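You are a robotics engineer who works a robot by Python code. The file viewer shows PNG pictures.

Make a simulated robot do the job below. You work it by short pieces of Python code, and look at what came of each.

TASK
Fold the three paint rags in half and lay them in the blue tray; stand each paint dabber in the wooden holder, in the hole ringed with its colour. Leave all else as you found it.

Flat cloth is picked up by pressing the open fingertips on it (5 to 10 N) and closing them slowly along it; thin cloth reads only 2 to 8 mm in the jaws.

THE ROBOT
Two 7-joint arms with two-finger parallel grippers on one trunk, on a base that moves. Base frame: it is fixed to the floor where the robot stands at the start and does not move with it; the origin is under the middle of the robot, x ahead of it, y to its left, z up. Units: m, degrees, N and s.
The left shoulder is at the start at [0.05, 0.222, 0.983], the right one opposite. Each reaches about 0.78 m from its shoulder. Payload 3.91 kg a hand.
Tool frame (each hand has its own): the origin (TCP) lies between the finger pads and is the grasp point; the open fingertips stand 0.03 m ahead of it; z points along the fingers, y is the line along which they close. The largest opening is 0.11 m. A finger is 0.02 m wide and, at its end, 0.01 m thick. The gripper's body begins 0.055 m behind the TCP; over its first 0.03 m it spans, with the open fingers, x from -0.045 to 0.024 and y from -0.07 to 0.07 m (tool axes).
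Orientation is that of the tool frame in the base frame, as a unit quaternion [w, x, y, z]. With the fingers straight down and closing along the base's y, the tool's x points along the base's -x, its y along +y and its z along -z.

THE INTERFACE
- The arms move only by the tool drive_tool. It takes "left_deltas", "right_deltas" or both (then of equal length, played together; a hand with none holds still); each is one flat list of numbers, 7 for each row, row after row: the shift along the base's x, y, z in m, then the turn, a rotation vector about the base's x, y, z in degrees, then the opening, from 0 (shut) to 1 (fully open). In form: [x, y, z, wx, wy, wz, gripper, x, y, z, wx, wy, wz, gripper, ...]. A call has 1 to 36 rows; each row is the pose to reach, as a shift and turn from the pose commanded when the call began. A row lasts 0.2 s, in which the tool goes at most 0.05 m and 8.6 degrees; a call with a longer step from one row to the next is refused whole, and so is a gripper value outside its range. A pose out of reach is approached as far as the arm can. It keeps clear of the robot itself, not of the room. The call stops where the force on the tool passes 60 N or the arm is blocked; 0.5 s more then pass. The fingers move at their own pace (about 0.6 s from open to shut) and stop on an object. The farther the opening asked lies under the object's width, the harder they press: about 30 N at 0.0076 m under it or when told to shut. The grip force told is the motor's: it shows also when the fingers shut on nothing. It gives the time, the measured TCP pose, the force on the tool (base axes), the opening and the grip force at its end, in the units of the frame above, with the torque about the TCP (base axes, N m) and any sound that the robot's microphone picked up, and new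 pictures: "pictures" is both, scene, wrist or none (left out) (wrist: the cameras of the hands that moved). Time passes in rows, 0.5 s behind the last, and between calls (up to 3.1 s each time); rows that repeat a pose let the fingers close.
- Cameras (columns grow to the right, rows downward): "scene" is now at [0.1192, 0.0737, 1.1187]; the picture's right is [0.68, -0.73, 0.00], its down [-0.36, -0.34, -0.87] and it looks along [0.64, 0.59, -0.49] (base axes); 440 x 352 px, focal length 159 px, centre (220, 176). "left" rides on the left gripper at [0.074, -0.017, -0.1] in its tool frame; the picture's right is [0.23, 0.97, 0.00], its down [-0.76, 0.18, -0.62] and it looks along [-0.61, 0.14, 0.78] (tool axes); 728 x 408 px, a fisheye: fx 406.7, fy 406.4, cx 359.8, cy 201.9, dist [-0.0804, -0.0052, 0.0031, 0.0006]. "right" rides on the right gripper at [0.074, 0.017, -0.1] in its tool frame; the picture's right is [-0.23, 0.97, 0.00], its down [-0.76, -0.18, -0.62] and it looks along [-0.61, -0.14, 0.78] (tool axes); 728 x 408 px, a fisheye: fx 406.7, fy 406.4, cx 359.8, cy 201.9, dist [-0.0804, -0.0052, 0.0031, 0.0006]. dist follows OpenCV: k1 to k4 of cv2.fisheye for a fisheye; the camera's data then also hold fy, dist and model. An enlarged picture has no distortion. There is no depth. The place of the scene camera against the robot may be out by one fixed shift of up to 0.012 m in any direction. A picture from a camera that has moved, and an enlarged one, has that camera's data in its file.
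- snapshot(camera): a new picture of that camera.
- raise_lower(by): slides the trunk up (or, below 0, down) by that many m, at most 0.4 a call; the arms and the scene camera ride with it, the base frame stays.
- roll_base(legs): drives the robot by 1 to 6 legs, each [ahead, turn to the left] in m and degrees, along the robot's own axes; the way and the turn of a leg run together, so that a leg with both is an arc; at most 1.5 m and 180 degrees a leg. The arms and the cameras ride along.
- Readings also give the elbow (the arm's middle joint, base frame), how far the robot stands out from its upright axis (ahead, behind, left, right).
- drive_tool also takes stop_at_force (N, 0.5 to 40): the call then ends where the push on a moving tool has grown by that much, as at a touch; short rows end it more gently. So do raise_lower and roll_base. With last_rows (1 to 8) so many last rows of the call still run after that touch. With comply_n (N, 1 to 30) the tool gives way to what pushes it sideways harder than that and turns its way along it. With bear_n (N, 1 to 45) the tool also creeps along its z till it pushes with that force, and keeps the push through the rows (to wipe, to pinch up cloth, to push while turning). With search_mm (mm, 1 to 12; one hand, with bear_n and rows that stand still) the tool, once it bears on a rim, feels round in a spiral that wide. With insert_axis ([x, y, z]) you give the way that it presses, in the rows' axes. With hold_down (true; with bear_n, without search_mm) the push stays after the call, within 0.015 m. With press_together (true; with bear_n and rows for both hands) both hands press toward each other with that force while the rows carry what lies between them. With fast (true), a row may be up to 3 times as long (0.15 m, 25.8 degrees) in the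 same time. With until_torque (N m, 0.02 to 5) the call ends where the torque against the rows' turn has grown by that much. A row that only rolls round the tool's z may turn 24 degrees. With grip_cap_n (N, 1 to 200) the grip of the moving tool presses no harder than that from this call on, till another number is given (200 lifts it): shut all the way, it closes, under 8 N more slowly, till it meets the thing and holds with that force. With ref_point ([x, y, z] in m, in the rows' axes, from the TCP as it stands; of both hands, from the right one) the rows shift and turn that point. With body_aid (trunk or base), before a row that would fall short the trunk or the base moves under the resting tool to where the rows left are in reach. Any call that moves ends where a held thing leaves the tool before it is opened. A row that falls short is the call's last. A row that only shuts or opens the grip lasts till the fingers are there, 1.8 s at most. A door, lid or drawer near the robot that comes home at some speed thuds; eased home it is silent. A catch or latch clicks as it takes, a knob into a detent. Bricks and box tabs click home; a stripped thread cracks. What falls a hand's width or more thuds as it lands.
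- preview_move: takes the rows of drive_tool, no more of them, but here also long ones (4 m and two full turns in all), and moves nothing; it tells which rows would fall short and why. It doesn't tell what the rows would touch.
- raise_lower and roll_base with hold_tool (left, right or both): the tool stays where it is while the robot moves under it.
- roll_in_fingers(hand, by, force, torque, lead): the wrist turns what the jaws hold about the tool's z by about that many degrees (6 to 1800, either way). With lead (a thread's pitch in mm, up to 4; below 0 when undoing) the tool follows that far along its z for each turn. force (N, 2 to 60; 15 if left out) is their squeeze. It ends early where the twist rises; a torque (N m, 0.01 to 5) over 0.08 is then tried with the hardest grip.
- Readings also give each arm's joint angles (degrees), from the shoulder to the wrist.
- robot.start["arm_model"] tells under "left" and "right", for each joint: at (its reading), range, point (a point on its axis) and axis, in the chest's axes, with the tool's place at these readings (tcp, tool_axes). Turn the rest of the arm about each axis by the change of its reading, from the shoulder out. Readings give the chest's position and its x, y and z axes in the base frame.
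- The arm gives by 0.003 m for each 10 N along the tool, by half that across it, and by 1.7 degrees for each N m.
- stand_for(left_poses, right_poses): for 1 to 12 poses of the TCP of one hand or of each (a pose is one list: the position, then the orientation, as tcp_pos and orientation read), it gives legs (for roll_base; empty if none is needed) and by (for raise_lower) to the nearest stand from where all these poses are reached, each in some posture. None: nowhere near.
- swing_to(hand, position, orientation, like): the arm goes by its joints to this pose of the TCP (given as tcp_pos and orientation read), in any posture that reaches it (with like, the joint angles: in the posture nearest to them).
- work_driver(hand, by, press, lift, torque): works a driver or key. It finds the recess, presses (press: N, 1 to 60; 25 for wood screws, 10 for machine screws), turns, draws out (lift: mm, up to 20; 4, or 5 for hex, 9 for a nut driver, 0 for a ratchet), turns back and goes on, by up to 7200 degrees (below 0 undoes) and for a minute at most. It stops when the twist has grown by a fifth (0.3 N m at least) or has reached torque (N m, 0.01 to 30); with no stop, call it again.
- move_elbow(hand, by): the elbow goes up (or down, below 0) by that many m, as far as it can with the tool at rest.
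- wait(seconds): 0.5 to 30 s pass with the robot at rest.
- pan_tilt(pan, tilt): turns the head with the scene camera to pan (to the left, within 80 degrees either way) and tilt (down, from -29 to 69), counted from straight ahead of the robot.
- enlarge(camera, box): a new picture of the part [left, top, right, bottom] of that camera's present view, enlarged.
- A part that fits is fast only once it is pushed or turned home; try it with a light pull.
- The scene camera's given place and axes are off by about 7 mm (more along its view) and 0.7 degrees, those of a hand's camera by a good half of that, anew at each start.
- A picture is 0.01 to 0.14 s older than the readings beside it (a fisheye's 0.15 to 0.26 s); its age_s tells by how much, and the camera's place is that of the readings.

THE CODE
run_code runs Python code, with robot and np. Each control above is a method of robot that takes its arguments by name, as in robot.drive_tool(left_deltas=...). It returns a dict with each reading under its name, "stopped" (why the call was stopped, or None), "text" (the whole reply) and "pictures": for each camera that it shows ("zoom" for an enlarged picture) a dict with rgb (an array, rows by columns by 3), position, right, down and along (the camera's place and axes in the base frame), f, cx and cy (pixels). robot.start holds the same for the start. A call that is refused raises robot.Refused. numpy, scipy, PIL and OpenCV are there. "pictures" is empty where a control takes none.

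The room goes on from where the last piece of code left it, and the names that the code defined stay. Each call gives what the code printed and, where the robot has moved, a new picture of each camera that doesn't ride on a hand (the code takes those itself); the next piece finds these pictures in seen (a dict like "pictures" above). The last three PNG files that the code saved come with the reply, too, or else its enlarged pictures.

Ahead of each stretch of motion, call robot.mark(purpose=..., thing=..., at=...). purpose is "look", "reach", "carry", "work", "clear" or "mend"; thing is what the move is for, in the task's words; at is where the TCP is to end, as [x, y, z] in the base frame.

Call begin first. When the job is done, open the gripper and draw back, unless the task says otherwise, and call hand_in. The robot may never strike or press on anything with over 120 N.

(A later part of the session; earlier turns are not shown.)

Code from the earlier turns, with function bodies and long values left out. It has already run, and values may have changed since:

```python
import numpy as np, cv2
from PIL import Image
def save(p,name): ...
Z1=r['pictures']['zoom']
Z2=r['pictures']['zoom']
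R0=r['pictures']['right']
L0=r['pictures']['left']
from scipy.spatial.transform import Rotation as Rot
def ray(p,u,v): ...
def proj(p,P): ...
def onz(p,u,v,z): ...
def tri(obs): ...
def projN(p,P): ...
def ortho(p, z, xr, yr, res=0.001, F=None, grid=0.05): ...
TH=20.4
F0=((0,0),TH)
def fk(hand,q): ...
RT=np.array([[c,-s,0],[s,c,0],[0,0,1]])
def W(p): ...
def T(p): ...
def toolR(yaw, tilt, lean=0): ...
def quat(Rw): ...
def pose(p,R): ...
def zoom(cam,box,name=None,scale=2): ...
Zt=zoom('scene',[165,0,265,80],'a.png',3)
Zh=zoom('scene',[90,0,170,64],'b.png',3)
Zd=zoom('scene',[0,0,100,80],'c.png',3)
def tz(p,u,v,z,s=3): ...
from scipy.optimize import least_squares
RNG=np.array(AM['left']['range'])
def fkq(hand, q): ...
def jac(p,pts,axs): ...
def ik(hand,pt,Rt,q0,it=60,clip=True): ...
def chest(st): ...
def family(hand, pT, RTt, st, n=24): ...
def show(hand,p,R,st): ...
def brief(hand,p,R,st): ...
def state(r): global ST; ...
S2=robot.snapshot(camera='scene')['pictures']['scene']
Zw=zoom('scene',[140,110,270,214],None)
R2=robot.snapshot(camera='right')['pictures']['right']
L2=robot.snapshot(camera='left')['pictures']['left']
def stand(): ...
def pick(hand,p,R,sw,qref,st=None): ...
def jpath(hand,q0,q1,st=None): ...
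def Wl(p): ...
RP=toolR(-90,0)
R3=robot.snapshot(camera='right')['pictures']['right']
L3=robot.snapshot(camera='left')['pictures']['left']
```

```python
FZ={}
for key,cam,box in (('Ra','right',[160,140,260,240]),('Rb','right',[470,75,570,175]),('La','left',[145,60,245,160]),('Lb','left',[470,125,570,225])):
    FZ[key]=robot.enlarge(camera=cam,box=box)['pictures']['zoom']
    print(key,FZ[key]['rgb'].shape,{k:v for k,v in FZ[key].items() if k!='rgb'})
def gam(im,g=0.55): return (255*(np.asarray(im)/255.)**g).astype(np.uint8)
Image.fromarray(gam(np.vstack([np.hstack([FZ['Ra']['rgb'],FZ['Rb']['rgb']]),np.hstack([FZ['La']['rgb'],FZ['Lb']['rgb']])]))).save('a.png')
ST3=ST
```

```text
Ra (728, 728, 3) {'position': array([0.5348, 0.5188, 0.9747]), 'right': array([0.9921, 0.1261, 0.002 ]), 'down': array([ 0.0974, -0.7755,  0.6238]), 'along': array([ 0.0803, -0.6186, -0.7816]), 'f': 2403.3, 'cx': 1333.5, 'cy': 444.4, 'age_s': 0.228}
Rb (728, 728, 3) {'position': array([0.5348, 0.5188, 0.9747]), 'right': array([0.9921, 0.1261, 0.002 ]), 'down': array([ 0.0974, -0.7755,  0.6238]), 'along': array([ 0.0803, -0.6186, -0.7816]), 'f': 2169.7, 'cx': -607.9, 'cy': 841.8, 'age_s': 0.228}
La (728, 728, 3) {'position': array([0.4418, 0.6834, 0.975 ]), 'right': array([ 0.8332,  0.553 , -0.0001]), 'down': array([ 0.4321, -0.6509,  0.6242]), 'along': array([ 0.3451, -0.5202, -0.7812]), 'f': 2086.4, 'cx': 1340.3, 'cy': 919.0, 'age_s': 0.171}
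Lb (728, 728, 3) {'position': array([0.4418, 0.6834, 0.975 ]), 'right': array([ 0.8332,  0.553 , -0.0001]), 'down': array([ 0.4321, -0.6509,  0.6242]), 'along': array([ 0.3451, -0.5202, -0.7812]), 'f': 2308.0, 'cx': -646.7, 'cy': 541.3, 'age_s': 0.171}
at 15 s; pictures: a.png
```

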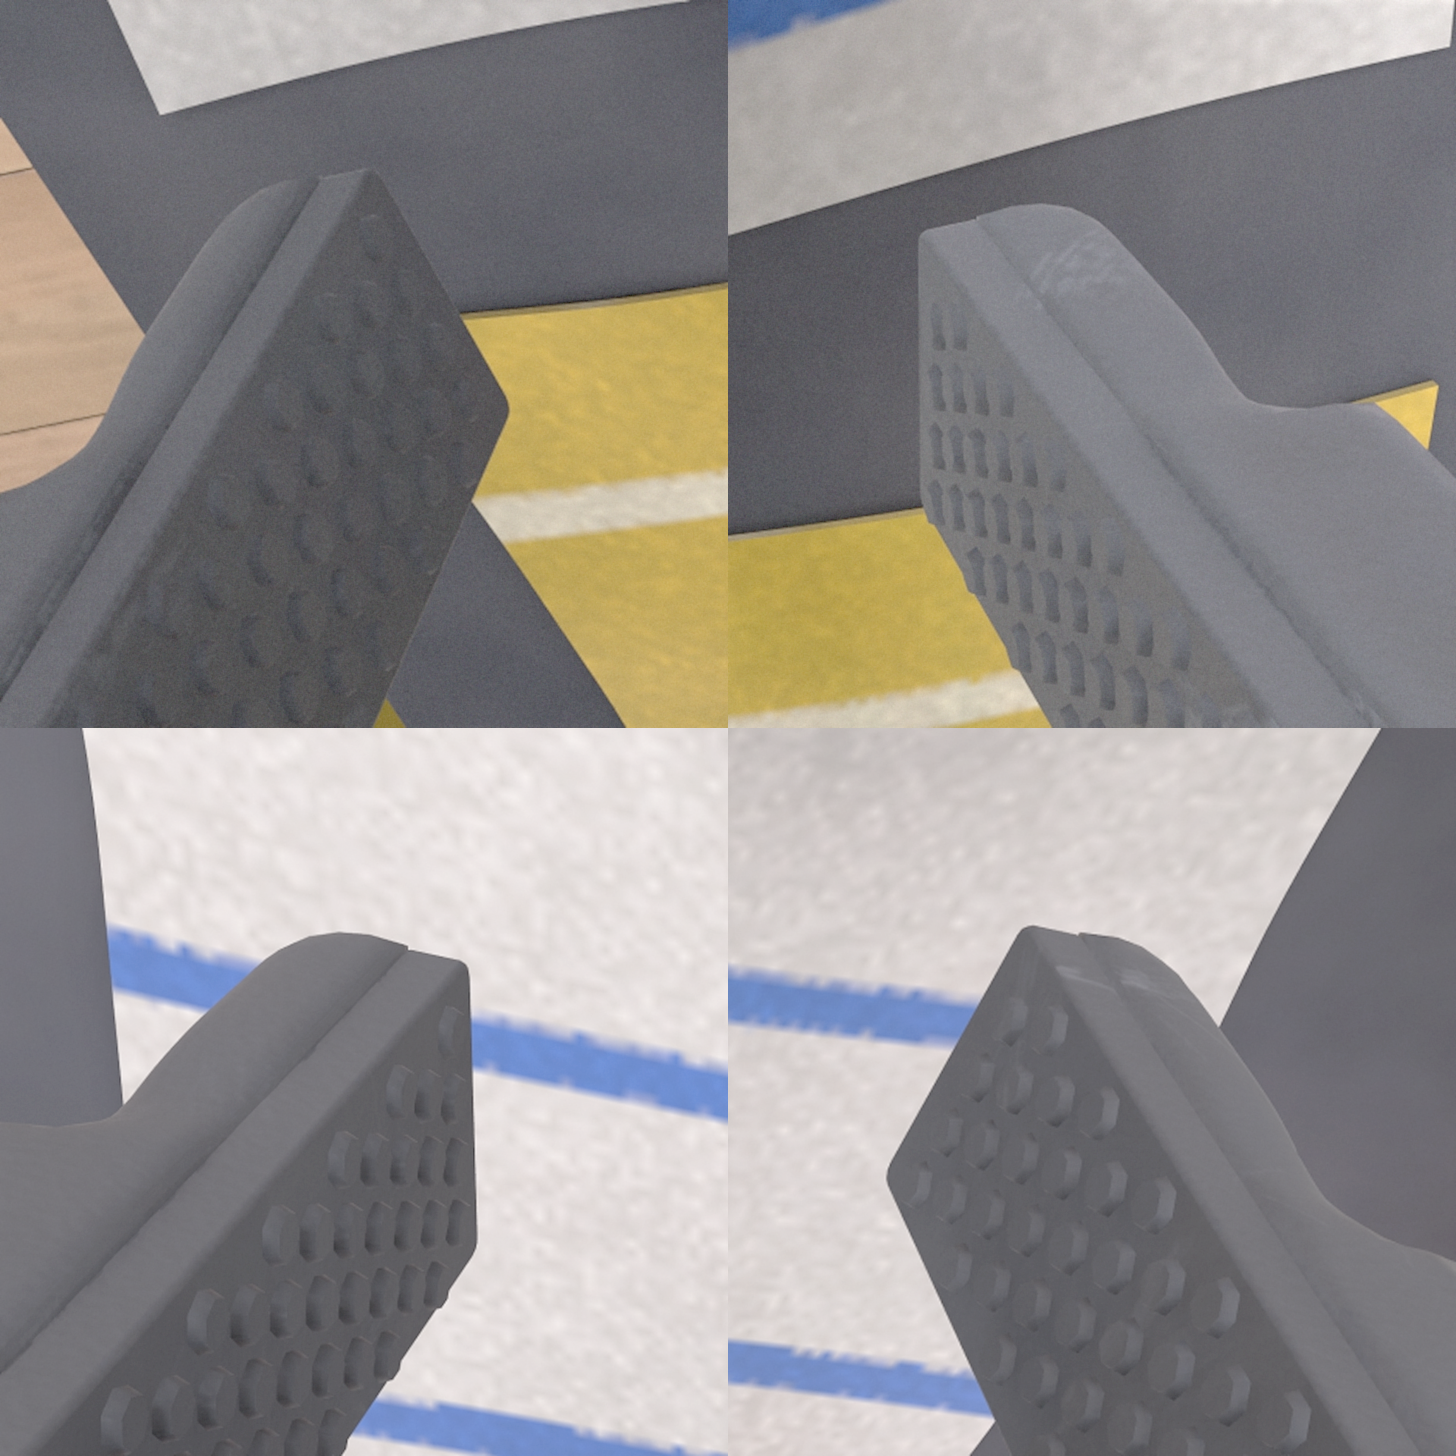

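```python
def Rq(q): return Rot.from_quat([q[1],q[2],q[3],q[0]]).as_matrix()
fing=[]
for key,hand,sy,pts in (('Ra','right',-1,[(372,166),(512,410)]),('Rb','right',1,[(191,231),(192,510)]),('La','left',-1,[(468,235),(477,522)]),('Lb','left',1,[(301,195),(157,450)])):
    Rt=Rq(ST3[hand+'_orientation']); p0=np.array(ST3[hand+'_tcp_pos'])
    for sx,(u,v) in zip((1,-1),pts):
        o,d=ray(FZ[key],u,v); o=Rt.T@(o-p0); d=Rt.T@d; X=o+d*(0.03-o[2])/d[2]; print(key,sx,X)
        fing.append((hand,FZ[key],u,v,p0,Rt,sx,sy))
VIEWS={'Zw':('scene',Zw),'Z1':('scene',Z1),'Z2':('scene',Z2),'Zd':('scene',Zd),'Zh':('scene',Zh),'Zt':('scene',Zt),'L0':('left',L0),'R0':('right',R0),'R2':('right',R2),'L2':('left',L2),'L3':('left',L3),'R3':('right',R3)}
XR,YR,RES=(0.45,0.90),(-0.42,0.53),0.0005
ORT={k:cv2.cvtColor(ortho(p,0.762,XR,YR,res=RES,F=F0,grid=0),cv2.COLOR_RGB2GRAY) for k,(c_,p) in VIEWS.items()}
Zyp=zoom('scene',[215,140,435,316]); VIEWS['Zyp']=('scene',Zyp)
ORT['Zyp']=cv2.cvtColor(ortho(Zyp,0.762,XR,YR,res=RES,F=F0,grid=0),cv2.COLOR_RGB2GRAY)
Image.fromarray(np.vstack([ORT['Zw'],ORT['Zyp']])).save('a.png')
```

```text
Ra 1 [ 0.0076 -0.0615  0.03  ]
Ra -1 [-0.0125 -0.0613  0.03  ]
Rb 1 [0.0081 0.0523 0.03  ]
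Rb -1 [-0.0124  0.0524  0.03  ]
La 1 [ 0.0137 -0.0603  0.03  ]
La -1 [-0.0071 -0.0602  0.03  ]
Lb 1 [0.014  0.0593 0.03  ]
Lb -1 [-0.0071  0.0593  0.03  ]
at 15 s; pictures: a.png
```

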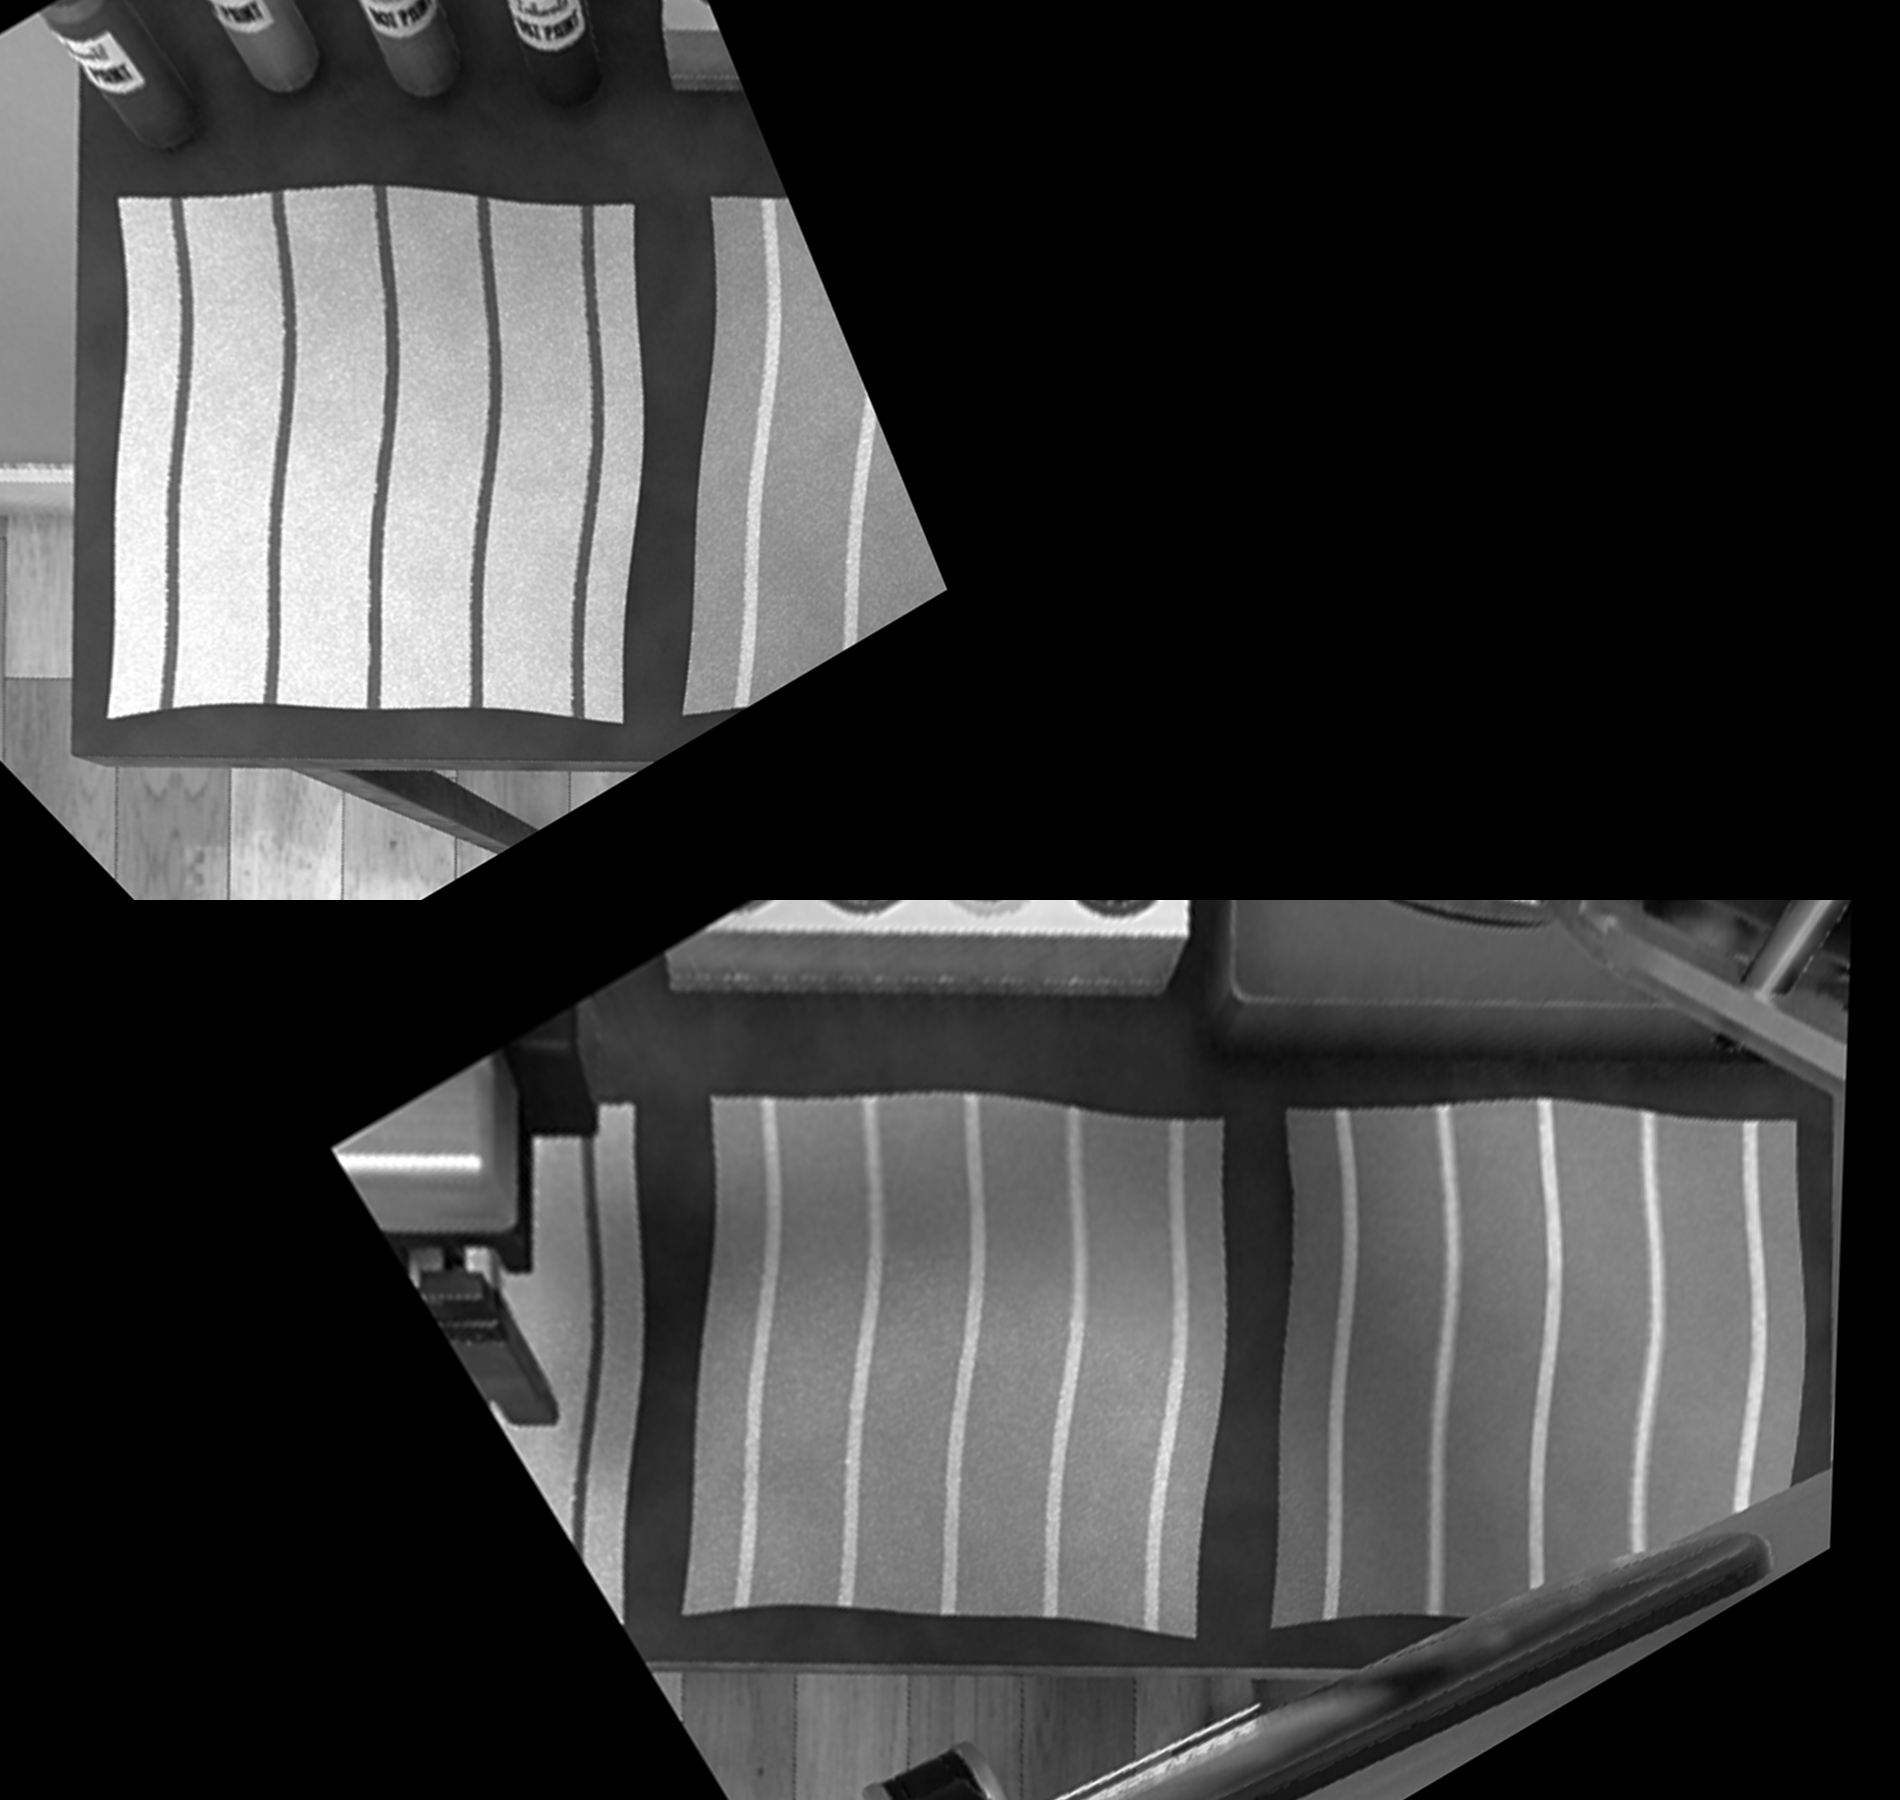

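```python
feat=[('Zw',x,y) for x,y in [(119,198),(177,198),(278,192),(380,185),(483,197),(588,206),(634,205),(107,718),(167,709),(271,703),(374,709),(476,707),(579,717),(623,722),(711,197),(768,199),(683,715)]]
feat+=[('Zyp',x,y-900) for x,y in [(869,1097),(971,1093),(1074,1108),(1177,1120),(1223,1119),(742,1606),(846,1606),(949,1614),(1050,1616),(1152,1630),(1196,1637),(1286,1108),(1341,1110),(1442,1106),(1544,1099),(1646,1112),(1750,1122),(1796,1121),(1271,1628),(1331,1618),(1435,1614)]]
OBS=[]
hs=20
for fi,(ref,x,y) in enumerate(feat):
    tp=ORT[ref][y-hs:y+hs+1,x-hs:x+hs+1]
    for k,im in ORT.items():
        sr=48; x0,y0=max(x-hs-sr,0),max(y-hs-sr,0); win=im[y0:y+hs+sr+1,x0:x+hs+sr+1]
        m=cv2.matchTemplate(win,tp,cv2.TM_CCOEFF_NORMED); _,mx,_,loc=cv2.minMaxLoc(m)
        pat=win[loc[1]:loc[1]+2*hs+1,loc[0]:loc[0]+2*hs+1]
        if mx>0.955 and pat.min()>3 and 0<loc[0]<m.shape[1]-1 and 0<loc[1]<m.shape[0]-1:
            P=W([XR[1]-(y0+loc[1]+hs)*RES,YR[1]-(x0+loc[0]+hs)*RES,0.762]); cam,p=VIEWS[k]
            OBS.append((fi,k,*proj(p,P)))
from collections import Counter
print(Counter(o[1] for o in OBS))
def corr(p,c):
    B=np.array([p['right'],p['down'],p['along']]).T; q=dict(p)
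    B2=B@Rot.from_rotvec(np.radians(c[3:6])).as_matrix(); q['position']=np.array(p['position'])+B@c[:3]
    q['right'],q['down'],q['along']=B2.T; return q
CI={'scene':0,'left':1,'right':2}
P0=np.array([[XR[1]-y*RES,YR[1]-x*RES] for _,x,y in feat])
def resid(v,det=False):
    C=v[:18].reshape(3,6); z=v[18]; sh=v[19:22]; g=v[22:25]; P=v[25:].reshape(-1,2); out=[]
    cv={k:corr(p,C[CI[c_]]) for k,(c_,p) in VIEWS.items()}
    for fi,k,u,vv in OBS:
        o,d=ray0[(fi,k)]; p=cv[k]; B=np.array([p['right'],p['down'],p['along']]).T
        X=W([P[fi,0],P[fi,1],z])-p['position']; X=B.T@X; e=np.cross(X/np.linalg.norm(X),d)
        out+=list(e[:2]/0.002)+[e[2]/0.002]
    for hand,p,u,vv,p0,Rt,sx,sy in fing:
        q=corr(p,C[CI[hand]]); o,d=ray(q,u,vv); X=p0+Rt@np.array([sx*g[0],sy*g[1],g[2]])-o
        out+=list(np.cross(X/np.linalg.norm(X),d)/0.002)
    out+=list((C[0]/[.008,.008,.01,.7,.7,.7]))+list((C[1]/[.003,.003,.004,.4,.4,.4]))+list((C[2]/[.003,.003,.004,.4,.4,.4]))+list(sh/0.001)+list((g-[.01,.055,.03])/[.0005,.0007,.001])
    return np.array(out)
ray0={}
for fi,k,u,v in OBS:
    p=VIEWS[k][1]; o,d=ray(p,u,v); ray0[(fi,k)]=(o,np.array([p['right'],p['down'],p['along']])@d)
v0=np.r_[np.zeros(18),0.762,0,0,0,.01,.055,.03,P0.ravel()]
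sol=least_squares(resid,v0,loss='soft_l1',x_scale='jac',max_nfev=40)
CAL=sol.x[:18].reshape(3,6); print(CAL,'z',sol.x[18],'g',sol.x[22:25]); rr=resid(sol.x)
for k in VIEWS:
    e=[np.linalg.norm(rr[3*i:3*i+3]) for i,o in enumerate(OBS) if o[1]==k]
    if e: print(k,len(e),np.round(np.median(e),2),np.round(max(e),2))
print('fing',rr[3*len(OBS):3*len(OBS)+24].round(1))
FP=sol.x[25:].reshape(-1,2); print(FP)
```

```text
Counter({'Zyp': 25, 'R2': 20, 'Z2': 19, 'L0': 17, 'Zw': 15, 'Z1': 12, 'R0': 11, 'L2': 7, 'R3': 7, 'L3': 5})
[[ 0.0113  0.0056  0.0147 -0.0175  0.1851 -0.2087]
 [ 0.      0.0013  0.0122 -0.0822 -0.1253  0.1066]
 [ 0.0042 -0.0028  0.0018 -0.1502 -0.1634  0.2826]] z 0.7609587388901982 g [0.0097 0.0552 0.0288]
Zw 15 0.19 0.42
Z1 12 0.25 0.51
Z2 19 0.23 0.5
L0 17 0.16 0.99
R0 11 0.3 0.94
R2 20 0.16 0.51
L2 7 0.22 0.38
L3 5 0.37 28.58
R3 7 0.34 20.23
Zyp 25 0.13 0.57
fing [ 0.4 -0.3  0.1  0.3 -0.2  0.1 -0.2 -0.1 -0.  -1.1 -0.2 -0.4 -0.2  0.1
 -0.   0.6  0.3 -0.3 -0.  -0.5  0.1 -0.  -0.2  0.1]
[[ 0.797   0.4495]
 [ 0.7971  0.4219]
 [ 0.8003  0.3727]
 [ 0.8041  0.3235]
 [ 0.798   0.2732]
 [ 0.7941  0.2229]
 [ 0.7946  0.2006]
 [ 0.5447  0.4552]
 [ 0.5494  0.4263]
 [ 0.5523  0.3756]
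 [ 0.5497  0.3261]
 [ 0.5506  0.2765]
 [ 0.5457  0.2265]
 [ 0.5433  0.2055]
 [ 0.799   0.163 ]
 [ 0.7982  0.1353]
 [ 0.5476  0.1764]
 [ 0.7993  0.0861]
 [ 0.8015  0.0365]
 [ 0.7944 -0.0135]
 [ 0.7888 -0.0638]
 [ 0.7894 -0.0861]
 [ 0.5516  0.1475]
 [ 0.5515  0.097 ]
 [ 0.5479  0.0471]
 [ 0.5469 -0.0021]
 [ 0.5404 -0.0516]
 [ 0.5371 -0.0731]
 [ 0.7951 -0.117 ]
 [ 0.794  -0.1438]
 [ 0.7965 -0.1931]
 [ 0.8002 -0.243 ]
 [ 0.7939 -0.2929]
 [ 0.7895 -0.3436]
 [ 0.7898 -0.3662]
 [ 0.5416 -0.1099]
 [ 0.5465 -0.1389]
 [ 0.5485 -0.1899]]
at 15 s; pictures: none, as the robot has not moved
```

```python
from scipy.spatial.transform import Slerp
from scipy.interpolate import PchipInterpolator
def cal(p,cam): return corr(p,CAL[CI[cam]])
def snap(cam): return cal(robot.snapshot(camera=cam)['pictures'][cam],cam)
def czoom(cam,box,name=None,scale=2): return cal(zoom(cam,box,name,scale),cam)
def cur(h): return T(ST[h+'_tcp_pos']),RT.T@Rq(ST[h+'_orientation']),ST[h+'_finger_gap']/0.11
def plan(wps,vmax=0.04,wmax=7.5,nmin=2,ease=True):
    # wps: hand -> list of (pos,R,grip) incl. start; same count per hand; smooth through the waypoints
    hs=list(wps); n=len(wps[hs[0]]); seg=[]
    for i in range(n-1):
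        seg.append(max(max(np.linalg.norm(np.array(wps[h][i+1][0])-wps[h][i][0])/vmax,np.degrees(Rot.from_matrix(wps[h][i+1][1]@wps[h][i][1].T).magnitude())/wmax,0.3) for h in hs))
    s=np.r_[0,np.cumsum(seg)]; N=max(nmin,int(np.ceil(s[-1])))
    while True:
        if ease and N>3:
            w=np.ones(N); w[0]=0.6; w[-1]=0.4; w[-2]=0.8; u=np.cumsum(w)/w.sum()*s[-1]
        else: u=np.arange(1,N+1)/N*s[-1]
        u=np.minimum(u,s[-1]); out={}; ok=True
        for h in hs:
            P=PchipInterpolator(s,np.array([w_[0] for w_ in wps[h]],float))(u); Rs=Slerp(s,Rot.from_matrix([w_[1] for w_ in wps[h]]))(u).as_matrix(); G=np.interp(u,s,[w_[2] for w_ in wps[h]])
            out[h]=list(zip(P,Rs,G)); prev=wps[h][0]
            for x in out[h]:
                if np.linalg.norm(x[0]-prev[0])>min(vmax*1.15,0.049) or np.degrees(Rot.from_matrix(x[1]@prev[1].T).magnitude())>min(wmax*1.12,8.4): ok=False
                prev=x
        if ok: return out
        N+=1
def rows(traj,start):
    o=[]
    for p,R,g in traj: o+=[float(v) for v in W(p-start[0])]+[float(v) for v in np.degrees(RT@Rot.from_matrix(R@start[1].T).as_rotvec())]+[float(np.clip(g,0,1))]
    return o
GR={'left':1.0,'right':1.0}
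def go(wps,vmax=0.04,wmax=7.5,dry=False,tail=None,ease=True,**kw):
    full={h:[(cur(h)[0],cur(h)[1],GR[h])]+[(np.array(p,float),R,g) for p,R,g in w] for h,w in wps.items()}
    tr=plan(full,vmax,wmax,ease=ease)
    if tail:
        for h in tr: tr[h]+=[(tr[h][-1][0],tr[h][-1][1],g) for g in tail]
    args={h+'_deltas':rows(tr[h],full[h][0]) for h in tr}
    if dry: print(len(next(iter(tr.values()))),'rows',robot.preview_move(**args)['text']); return tr
    r=robot.drive_tool(**args,**kw); state(r)
    for h in tr: GR[h]=tr[h][-1][2]
    return r
OP=0.05/0.11
def pinch(hands,g0=OP,n=7,force=7):
    rw=[]
    for g in [g0]*4+list(np.linspace(g0,0,n+1)[1:])+[0]: rw+=[0,0,0,0,0,0,float(g)]
    r=robot.drive_tool(**{h+'_deltas':rw for h in hands},bear_n=force); state(r)
    for h in hands: GR[h]=0
    return r
robot.mark(purpose='reach',thing='white paint rag',at=Wl([0.673,0.417,0.79]))
r=go({'left':[([0.673,0.417,0.7935],RP,OP)],'right':[([0.670,0.231,0.7935],RP,OP)]},vmax=0.025)
Image.fromarray(np.vstack([snap('right')['rgb'],snap('left')['rgb']])).save('c.png')
```

```text
t 16.9 stopped None | base T [0.3104 0.0678] 25.5 chest [0.3114 0.0711 1.1819] snd []
  left tcp [0.6726 0.4167 0.7942] F [ 1.1 -0.2  1.2] gap 0.0499 0.0 elb [0.394 0.492 1.004] q [47.2, 27.7, -61.7, 80.7, 52.5, -88.3, -71.4]
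  right tcp [0.6701 0.2315 0.7933] F [ 0.2 -1.2  4.2] gap 0.0499 0.1 elb [ 0.682 -0.056  0.999] q [50.8, 13.7, -78.1, 87.6, -127.9, 89.5, 5.6]
at 17 s; pictures: scene, c.png
```

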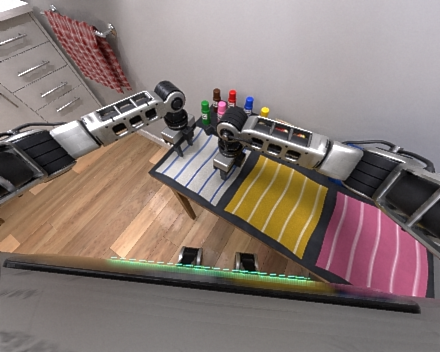

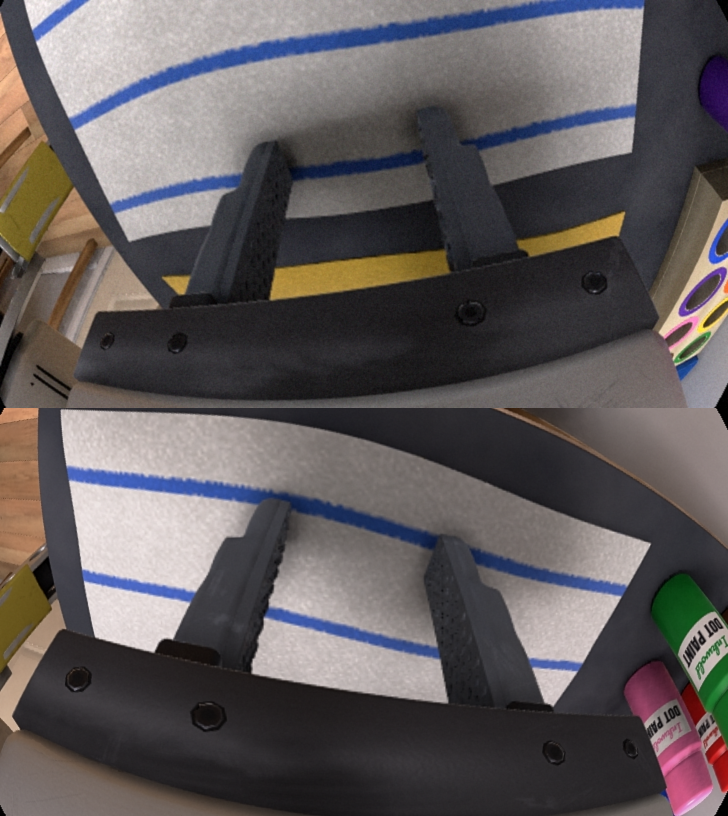

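```python
pl,pr=snap('left'),snap('right')
print('L',[T(onz(pl,u,v,0.761)) for u,v in ((68,473-408),(626,591-408))],'R',[T(onz(pr,u,v,0.761)) for u,v in ((113,207),(636,110))])
robot.mark(purpose='work',thing='white paint rag',at=Wl([0.673,0.417,0.79]))
r=pinch(['left','right'],force=8); print(r['text'])
Image.fromarray(np.vstack([snap('right')['rgb'],snap('left')['rgb']])).save('c.png')
```

```text
L [array([0.5497, 0.4269, 0.761 ]), array([0.7982, 0.4232, 0.761 ])] R [array([0.5481, 0.2292, 0.761 ]), array([0.7936, 0.2249, 0.761 ])]
t 24.4 stopped None | base T [0.3104 0.0679] 25.5 chest [0.3108 0.0707 1.1819] snd []
  left tcp [0.6732 0.4173 0.7914] F [-0.8  0.9  7.8] gap 0.0079 2.9 elb [0.394 0.491 1.003] q [46.9, 27.6, -61.6, 80.2, 52.2, -87.7, -71.4]
  right tcp [0.6702 0.2314 0.7917] F [ 0.9 -1.1  7.7] gap 0.0022 29.7 elb [ 0.682 -0.056  0.999] q [50.6, 13.8, -78.2, 87.5, -128.0, 88.9, 5.2]
t: 24.4
left_tcp_pos: [0.4855, 0.6258, 0.7914]
left_orientation: [0.001, 0.569, 0.823, 0.005]
left_ft_force: [-1.1, 0.6, 7.8]
left_mean force: [-0.69, 0.21, 7.53]
left_moment: [0.2, -0.03, -0.09]
left_finger_gap: 0.0079
left_finger_force: 2.9
left_joint angles: [46.9, 27.6, -61.6, 80.2, 52.2, -87.7, -71.4]
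left_elbow: [0.198, 0.598, 1.003]
right_tcp_pos: [0.5475, 0.4505, 0.7917]
right_orientation: [-0.001, 0.57, 0.822, 0.0]
right_ft_force: [1.2, -0.7, 7.7]
right_mean force: [0.98, -0.71, 7.64]
right_moment: [0.15, 0.11, 0.08]
right_finger_gap: 0.0022
right_finger_force: 29.7
right_joint angles: [50.6, 13.8, -78.2, 87.5, -128.0, 88.9, 5.2]
right_elbow: [0.659, 0.185, 0.999]
left joints allow a turn about the tool's z of: [110.0, -280.0]
right joints allow a turn about the tool's z of: [190.0, -190.0]
trunk travel left (down, up): [-0.423, 0.059]
robot x, y, heading: [0.2673, 0.1718, 45.9]
stands out: [0.54, 0.29, 0.42, 0.34]
chest position: [0.2667, 0.1746, 1.1819]
chest axes: [[0.6969, 0.7172, 0.0008], [-0.7172, 0.6969, 0.0001], [-0.0005, -0.0007, 1.0]]
head pan, tilt: [5.1, 61.9]
stops so far: 1
at 24 s; pictures: scene, c.png
```

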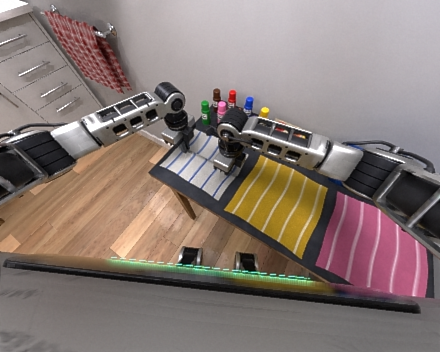

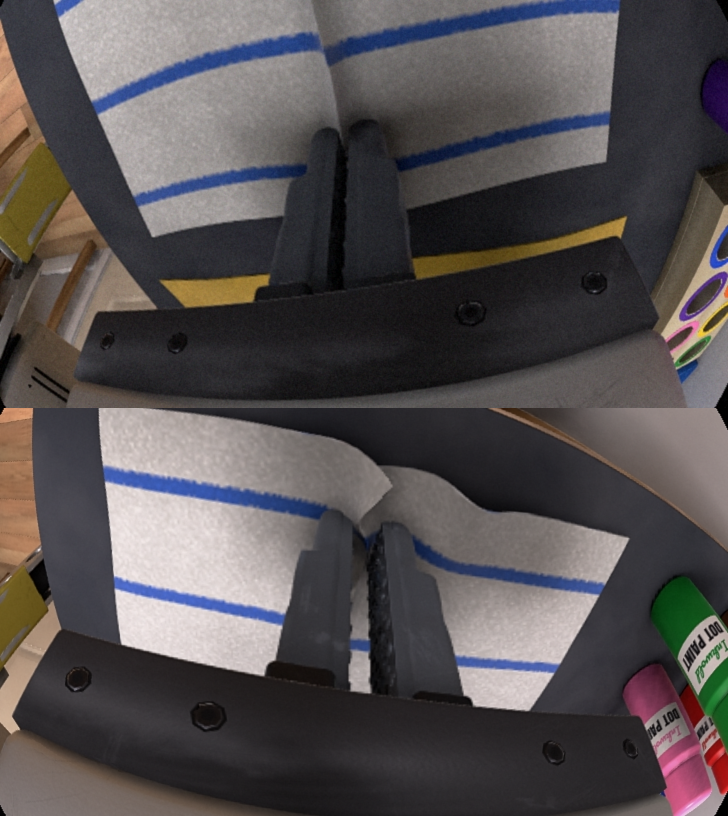

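```python
pl,pr=snap('left'),snap('right')
a=czoom('right',[230,20,470,220]); b=czoom('left',[260,20,500,220])
Image.fromarray(gam(np.hstack([a['rgb'],b['rgb']]),0.7)).save('a.png')
Image.fromarray(np.hstack([ortho(p,0.761,(0.48,0.88),(0.12,0.52),res=0.0006,F=F0) for p in (pl,pr)])).save('b.png')
czoom('scene',[150,115,260,203],'c.png',2)
print(robot.snapshot(camera='left')['text'])
```

```text
taken
at 24 s; pictures: a.png, b.png, c.png
```

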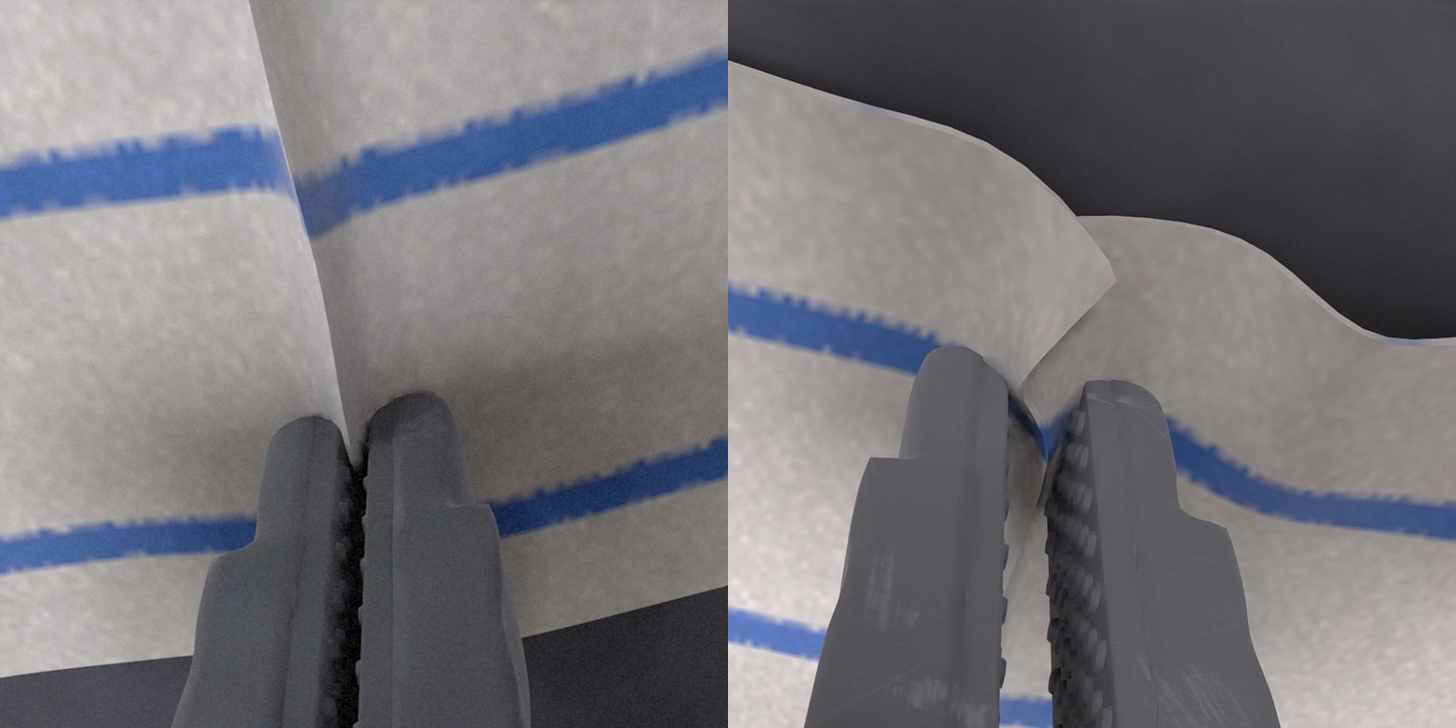

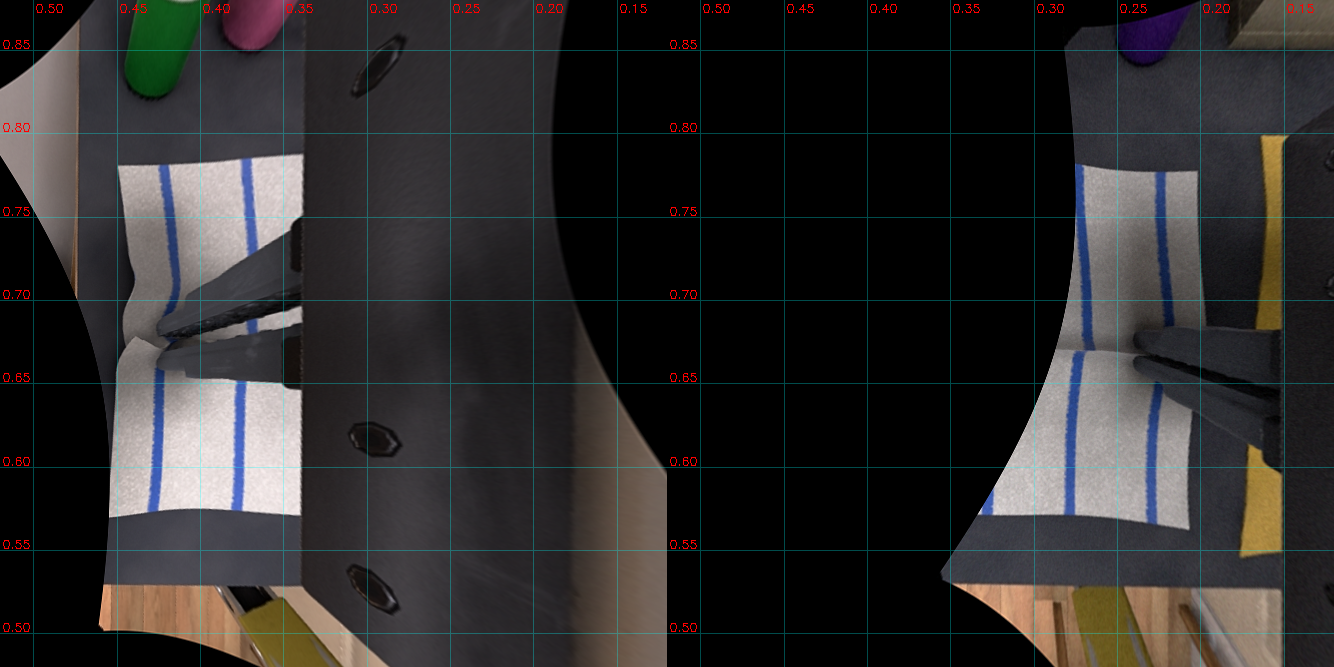

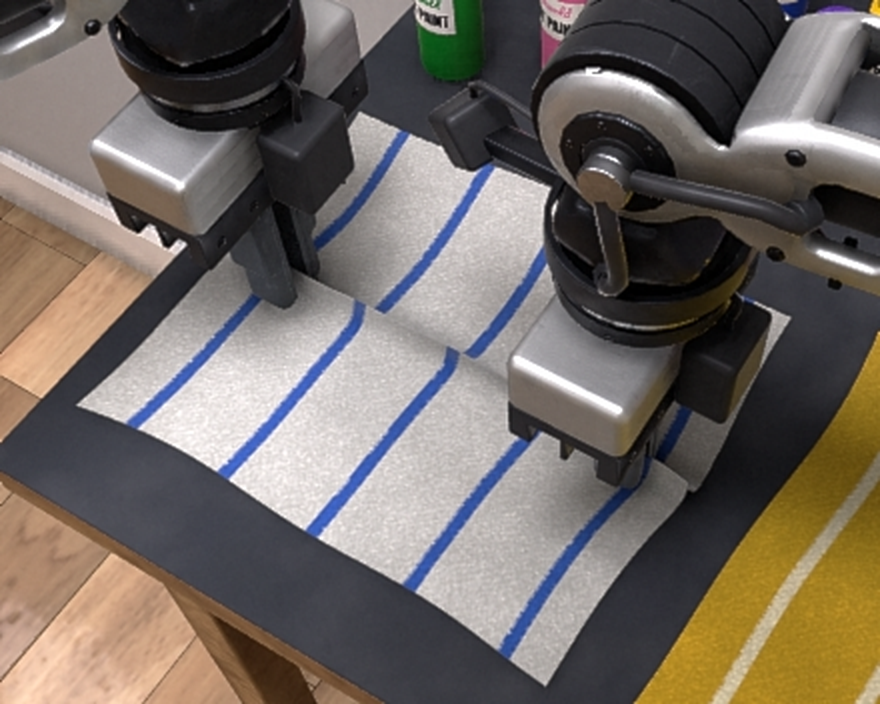

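```python
r=robot.drive_tool(left_deltas=[0,0,0.001,0,0,0,0],right_deltas=[0,0,0.001,0,0,0,0]); state(r)
a=czoom('right',[230,20,470,220]); b=czoom('left',[260,20,500,220])
Image.fromarray(gam(np.hstack([a['rgb'],b['rgb']]),0.7)).save('a.png')
```

```text
t 25.2 stopped None | base T [0.3104 0.0678] 25.5 chest [0.3109 0.0707 1.1819] snd []
  left tcp [0.6731 0.417  0.7915] F [ 0.2 -0.5  5.7] gap 0.0022 20.2 elb [0.395 0.491 1.003] q [47.0, 27.5, -61.7, 80.0, 52.5, -87.8, -71.9]
  right tcp [0.6702 0.2314 0.7917] F [ 0.6 -1.   7.7] gap 0.0022 30.2 elb [ 0.682 -0.056  0.999] q [50.6, 13.8, -78.2, 87.5, -128.0, 88.9, 5.2]
at 25 s; pictures: scene, a.png
```

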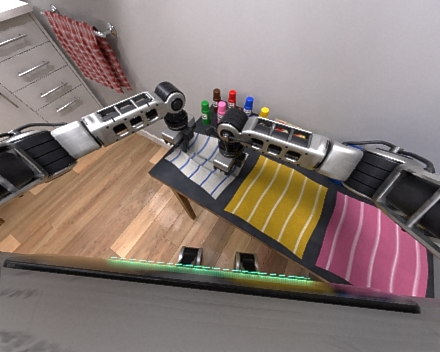

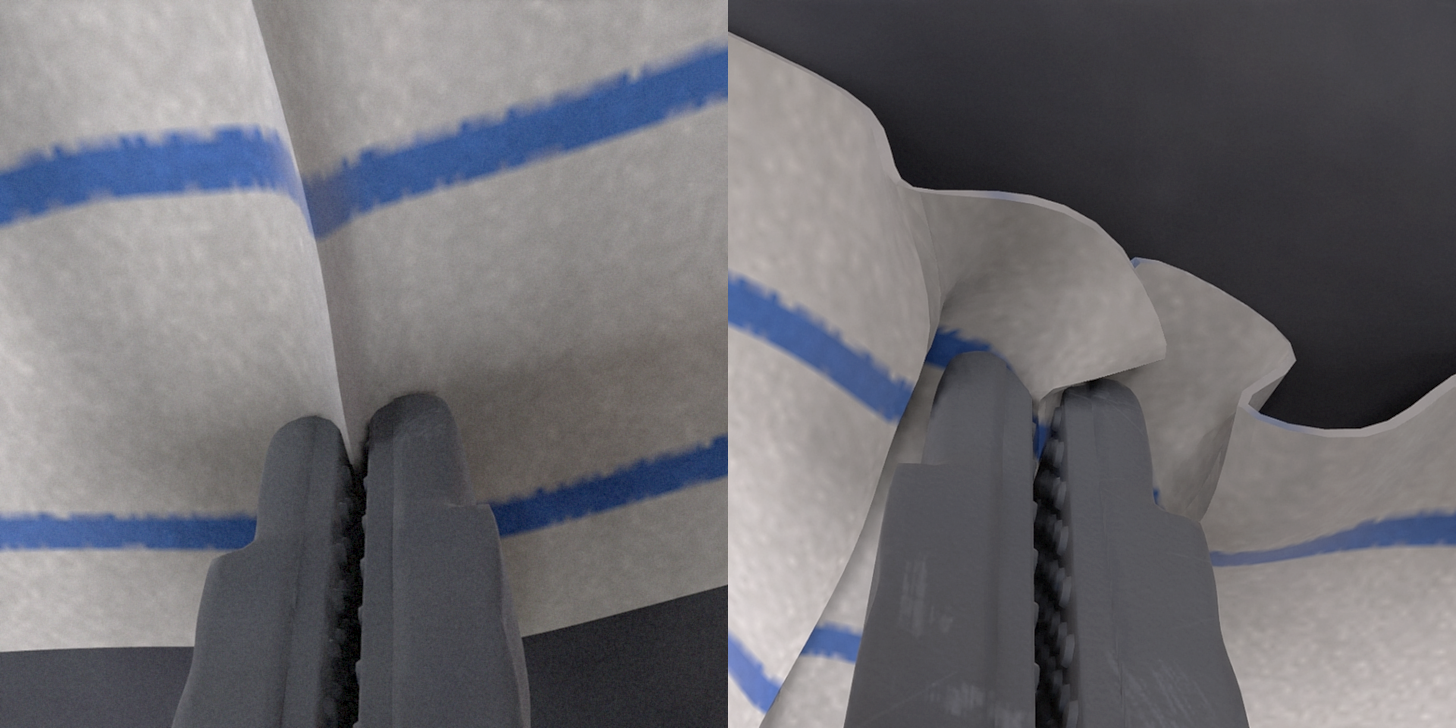

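```python
def Rz(a): return Rot.from_euler('z',a,degrees=True).as_matrix()
def about(p,a,c): 
    c=np.array([c[0],c[1],0]); return Rz(a)@(np.array(p)-c)+c
bT=T([ST['robot x, y, heading'][0],ST['robot x, y, heading'][1],0]); DT=43.5
SP=0.186
def pair(c,yaw,tilt,g=0,sp=None):
    sp=sp or SP; d=Rz(yaw)@np.array([0,sp/2,0]); R=Rz(yaw)@toolR(-90,tilt)
    return {'left':(np.array(c)+d,R,g),'right':(np.array(c)-d,R,g)}
def pairs(lst): return {h:[x[h] for x in lst] for h in('left','right')}
cE=about([0.72,-0.077,0.955],DT,bT); print(cE)
wp=pairs([pair([0.6715,0.324,0.83],-0.9,0),pair([0.675,0.318,0.905],3,12),pair([0.69,0.285,0.945],22,25),pair(cE,DT,35)])
tr=go(wp,vmax=0.03,wmax=6,dry=True)
def simq(tr,st=None,q0=None):
    c,Rc=chest(st or stand()); out={}
    for h in tr:
        q=np.array((q0 or {}).get(h,ST[h+'_joint angles']),float); Es=[];mg=[];er=[]
        for p,R,g in tr[h]:
            q,e=ik(h,Rc.T@(p-c),Rc.T@R,q); Es.append(c+Rc@fkq(h,q)[2][3]); mg.append(np.minimum(q-RNG[:,0],RNG[:,1]-q).min()); er.append(e)
        Es=np.array(Es); print(h,'end q',q.round(0),'E',Es[-1].round(3),'Emin',Es.min(0).round(3),'margin %.0f'%min(mg),'err %.4f'%max(er)); out[h]=q
    return out
simq(tr)
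```

```text
[0.7072 0.2447 0.955 ]
13 rows every row is in reach
left end q [  57.   23.  -74.  123.   29. -115.    6.] E [0.436 0.484 1.035] Emin [0.369 0.481 1.001] margin 0 err 0.0013
right end q [  67.   42.  -79.  120. -137.   75.  -30.] E [ 0.727 -0.184  1.096] Emin [ 0.685 -0.184  1.004] margin 11 err 0.0000
at 25 s; pictures: scene
```

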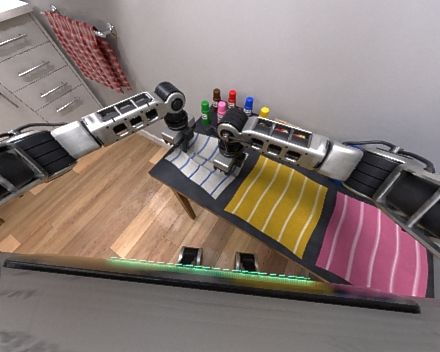

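```python
DT=49.5
stA=(bT[0],bT[1],25.5-DT,1.182)
for c_,yaw,tilt in (([0.70,0.31,0.955],15,35),([0.71,0.32,0.955],25,35),([0.71,0.33,0.955],10,40)):
    wp=pairs([pair([0.6715,0.324,0.83],-0.9,0),pair([0.676,0.322,0.905],yaw*0.2,15),pair(c_,yaw,tilt)])
    full={h:[(cur(h)[0],cur(h)[1],0)]+w for h,w in wp.items()}; tr=plan(full,0.03,6)
    print('---',c_,yaw,tilt); q=simq(tr)
    c,Rc=chest(stA); s0={}
    for h in q:
        p,R,pts,_=fkq(h,q[h]); s0[h]=(c+Rc@p,Rc@R,0); print('  after turn',h,s0[h][0].round(3),'E',(c+Rc@pts[3]).round(3))
    wp2=pairs([pair([0.83,-0.17,0.96],-5,42),pair([0.92,-0.215,0.945],0,45),pair([0.915,-0.215,0.89],0,45),pair([0.83,-0.215,0.80],0,35)])
    tr2=plan({h:[s0[h]]+wp2[h] for h in s0},0.03,6); simq(tr2,stA,q)
for p,t in (([0.92,0,0.945],45),([0.83,0,0.80],35)):
    brief('left',[p[0],-0.122,p[2]],toolR(-90,t),stA); brief('right',[p[0],-0.308,p[2]],toolR(-90,t),stA)
brief('right',[0.67,-0.05,0.79],RP,stA)
```

```text
--- [0.7, 0.31, 0.955] 15 35
left end q [ 45.  40. -52. 120.  35. -88. -41.] E [0.346 0.529 1.022] Emin [0.346 0.495 1.009] margin 22 err 0.0000
right end q [  69.   21.  -84.  114. -143.  102.    6.] E [ 0.731 -0.073  1.083] Emin [ 0.685 -0.073  1.004] margin 10 err 0.0000
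  after turn left [0.798 0.005 0.955] E [0.682 0.34  1.022]
  after turn right [ 0.693 -0.149  0.955] E [ 0.475 -0.344  1.084]
left end q [ 46.   2. -64.  65.   6. -81. -10.] E [0.644 0.155 0.98 ] Emin [0.644 0.146 0.98 ] margin 14 err 0.0000
right end q [  63.   24.  -86.   58. -120.   37.  -70.] E [ 0.453 -0.35   1.055] Emin [ 0.437 -0.389  1.055] margin 17 err 0.0000
--- [0.71, 0.32, 0.955] 25 35
left end q [ 46.  38. -54. 120.  31. -94. -31.] E [0.354 0.524 1.019] Emin [0.354 0.495 1.009] margin 21 err 0.0000
right end q [  70.   24.  -83.  111. -142.   92.   -7.] E [ 0.734 -0.086  1.088] Emin [ 0.685 -0.086  1.004] margin 12 err 0.0000
  after turn left [0.798 0.012 0.955] E [0.683 0.33  1.019]
  after turn right [ 0.721 -0.158  0.955] E [ 0.467 -0.355  1.088]
left end q [ 46.   2. -65.  65.   7. -81.  -9.] E [0.646 0.156 0.982] Emin [0.646 0.147 0.982] margin 14 err 0.0000
right end q [  62.   24.  -84.   58. -121.   38.  -70.] E [ 0.452 -0.349  1.052] Emin [ 0.437 -0.388  1.052] margin 22 err 0.0000
--- [0.71, 0.33, 0.955] 10 40
left end q [ 43.  42. -50. 117.  35. -77. -48.] E [0.33  0.535 1.023] Emin [0.33  0.495 1.009] margin 22 err 0.0000
right end q [  70.   16.  -87.  110. -148.  105.   12.] E [ 0.726 -0.045  1.085] Emin [ 0.685 -0.057  1.004] margin 8 err 0.0000
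  after turn left [0.826 0.005 0.955] E [0.676 0.355 1.023]
  after turn right [ 0.708 -0.138  0.955] E [ 0.493 -0.323  1.085]
left end q [ 44.   2. -62.  65.   5. -81. -11.] E [0.639 0.154 0.976] Emin [0.639 0.145 0.976] margin 14 err 0.0000
right end q [  64.   24.  -89.   58. -118.   36.  -68.] E [ 0.456 -0.351  1.061] Emin [ 0.44  -0.389  1.061] margin 14 err 0.0000
left [0.92, -0.122, 0.945] d=0.514
   sw    0 [ 44. -17. -17.  66. -32. -80. -46.] E [0.6  0.08 0.99] mg 6
   sw   30 [ 52.  -3. -41.  66.  -9. -85. -30.] E [0.66 0.13 1.01] mg 20
   sw   60 [ 64.   6. -67.  66.  15. -85. -14.] E [0.7  0.15 1.06] mg 29
right [0.92, -0.308, 0.945] d=0.551
   sw   30 [  59.    5.  -32.   48. -146.   56.  -95.] E [ 0.5  -0.28  1.04] mg 18
   sw   60 [  68.   13.  -61.   48. -126.   47.  -84.] E [ 0.5  -0.31  1.08] mg 36
left [0.83, -0.122, 0.8] d=0.515
   sw    0 [ 28. -15. -26.  65. -28. -76. -35.] E [0.55 0.11 0.94] mg 8
   sw   30 [ 38.  -3. -50.  65.  -6. -81. -19.] E [0.61 0.15 0.96] mg 20
   sw   60 [ 52.   5. -76.  65.  16. -80.  -2.] E [0.67 0.16 1.  ] mg 28
right [0.83, -0.308, 0.8] d=0.531
   sw   30 [  40.   10.  -31.   58. -150.   56.  -95.] E [ 0.43 -0.28  0.97] mg 14
   sw   60 [  51.   20.  -60.   58. -133.   47.  -80.] E [ 0.44 -0.33  1.01] mg 31
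right [0.67, -0.05, 0.79] d=0.464
   sw   30 [  33.   -1.  -57.   83. -153.  102.  -55.] E [ 0.43 -0.21  0.94] mg 11
   sw   60 [  51.    6.  -81.   83. -129.   89.  -40.] E [ 0.47 -0.26  1.  ] mg 26
at 25 s; pictures: none, as the robot has not moved
```

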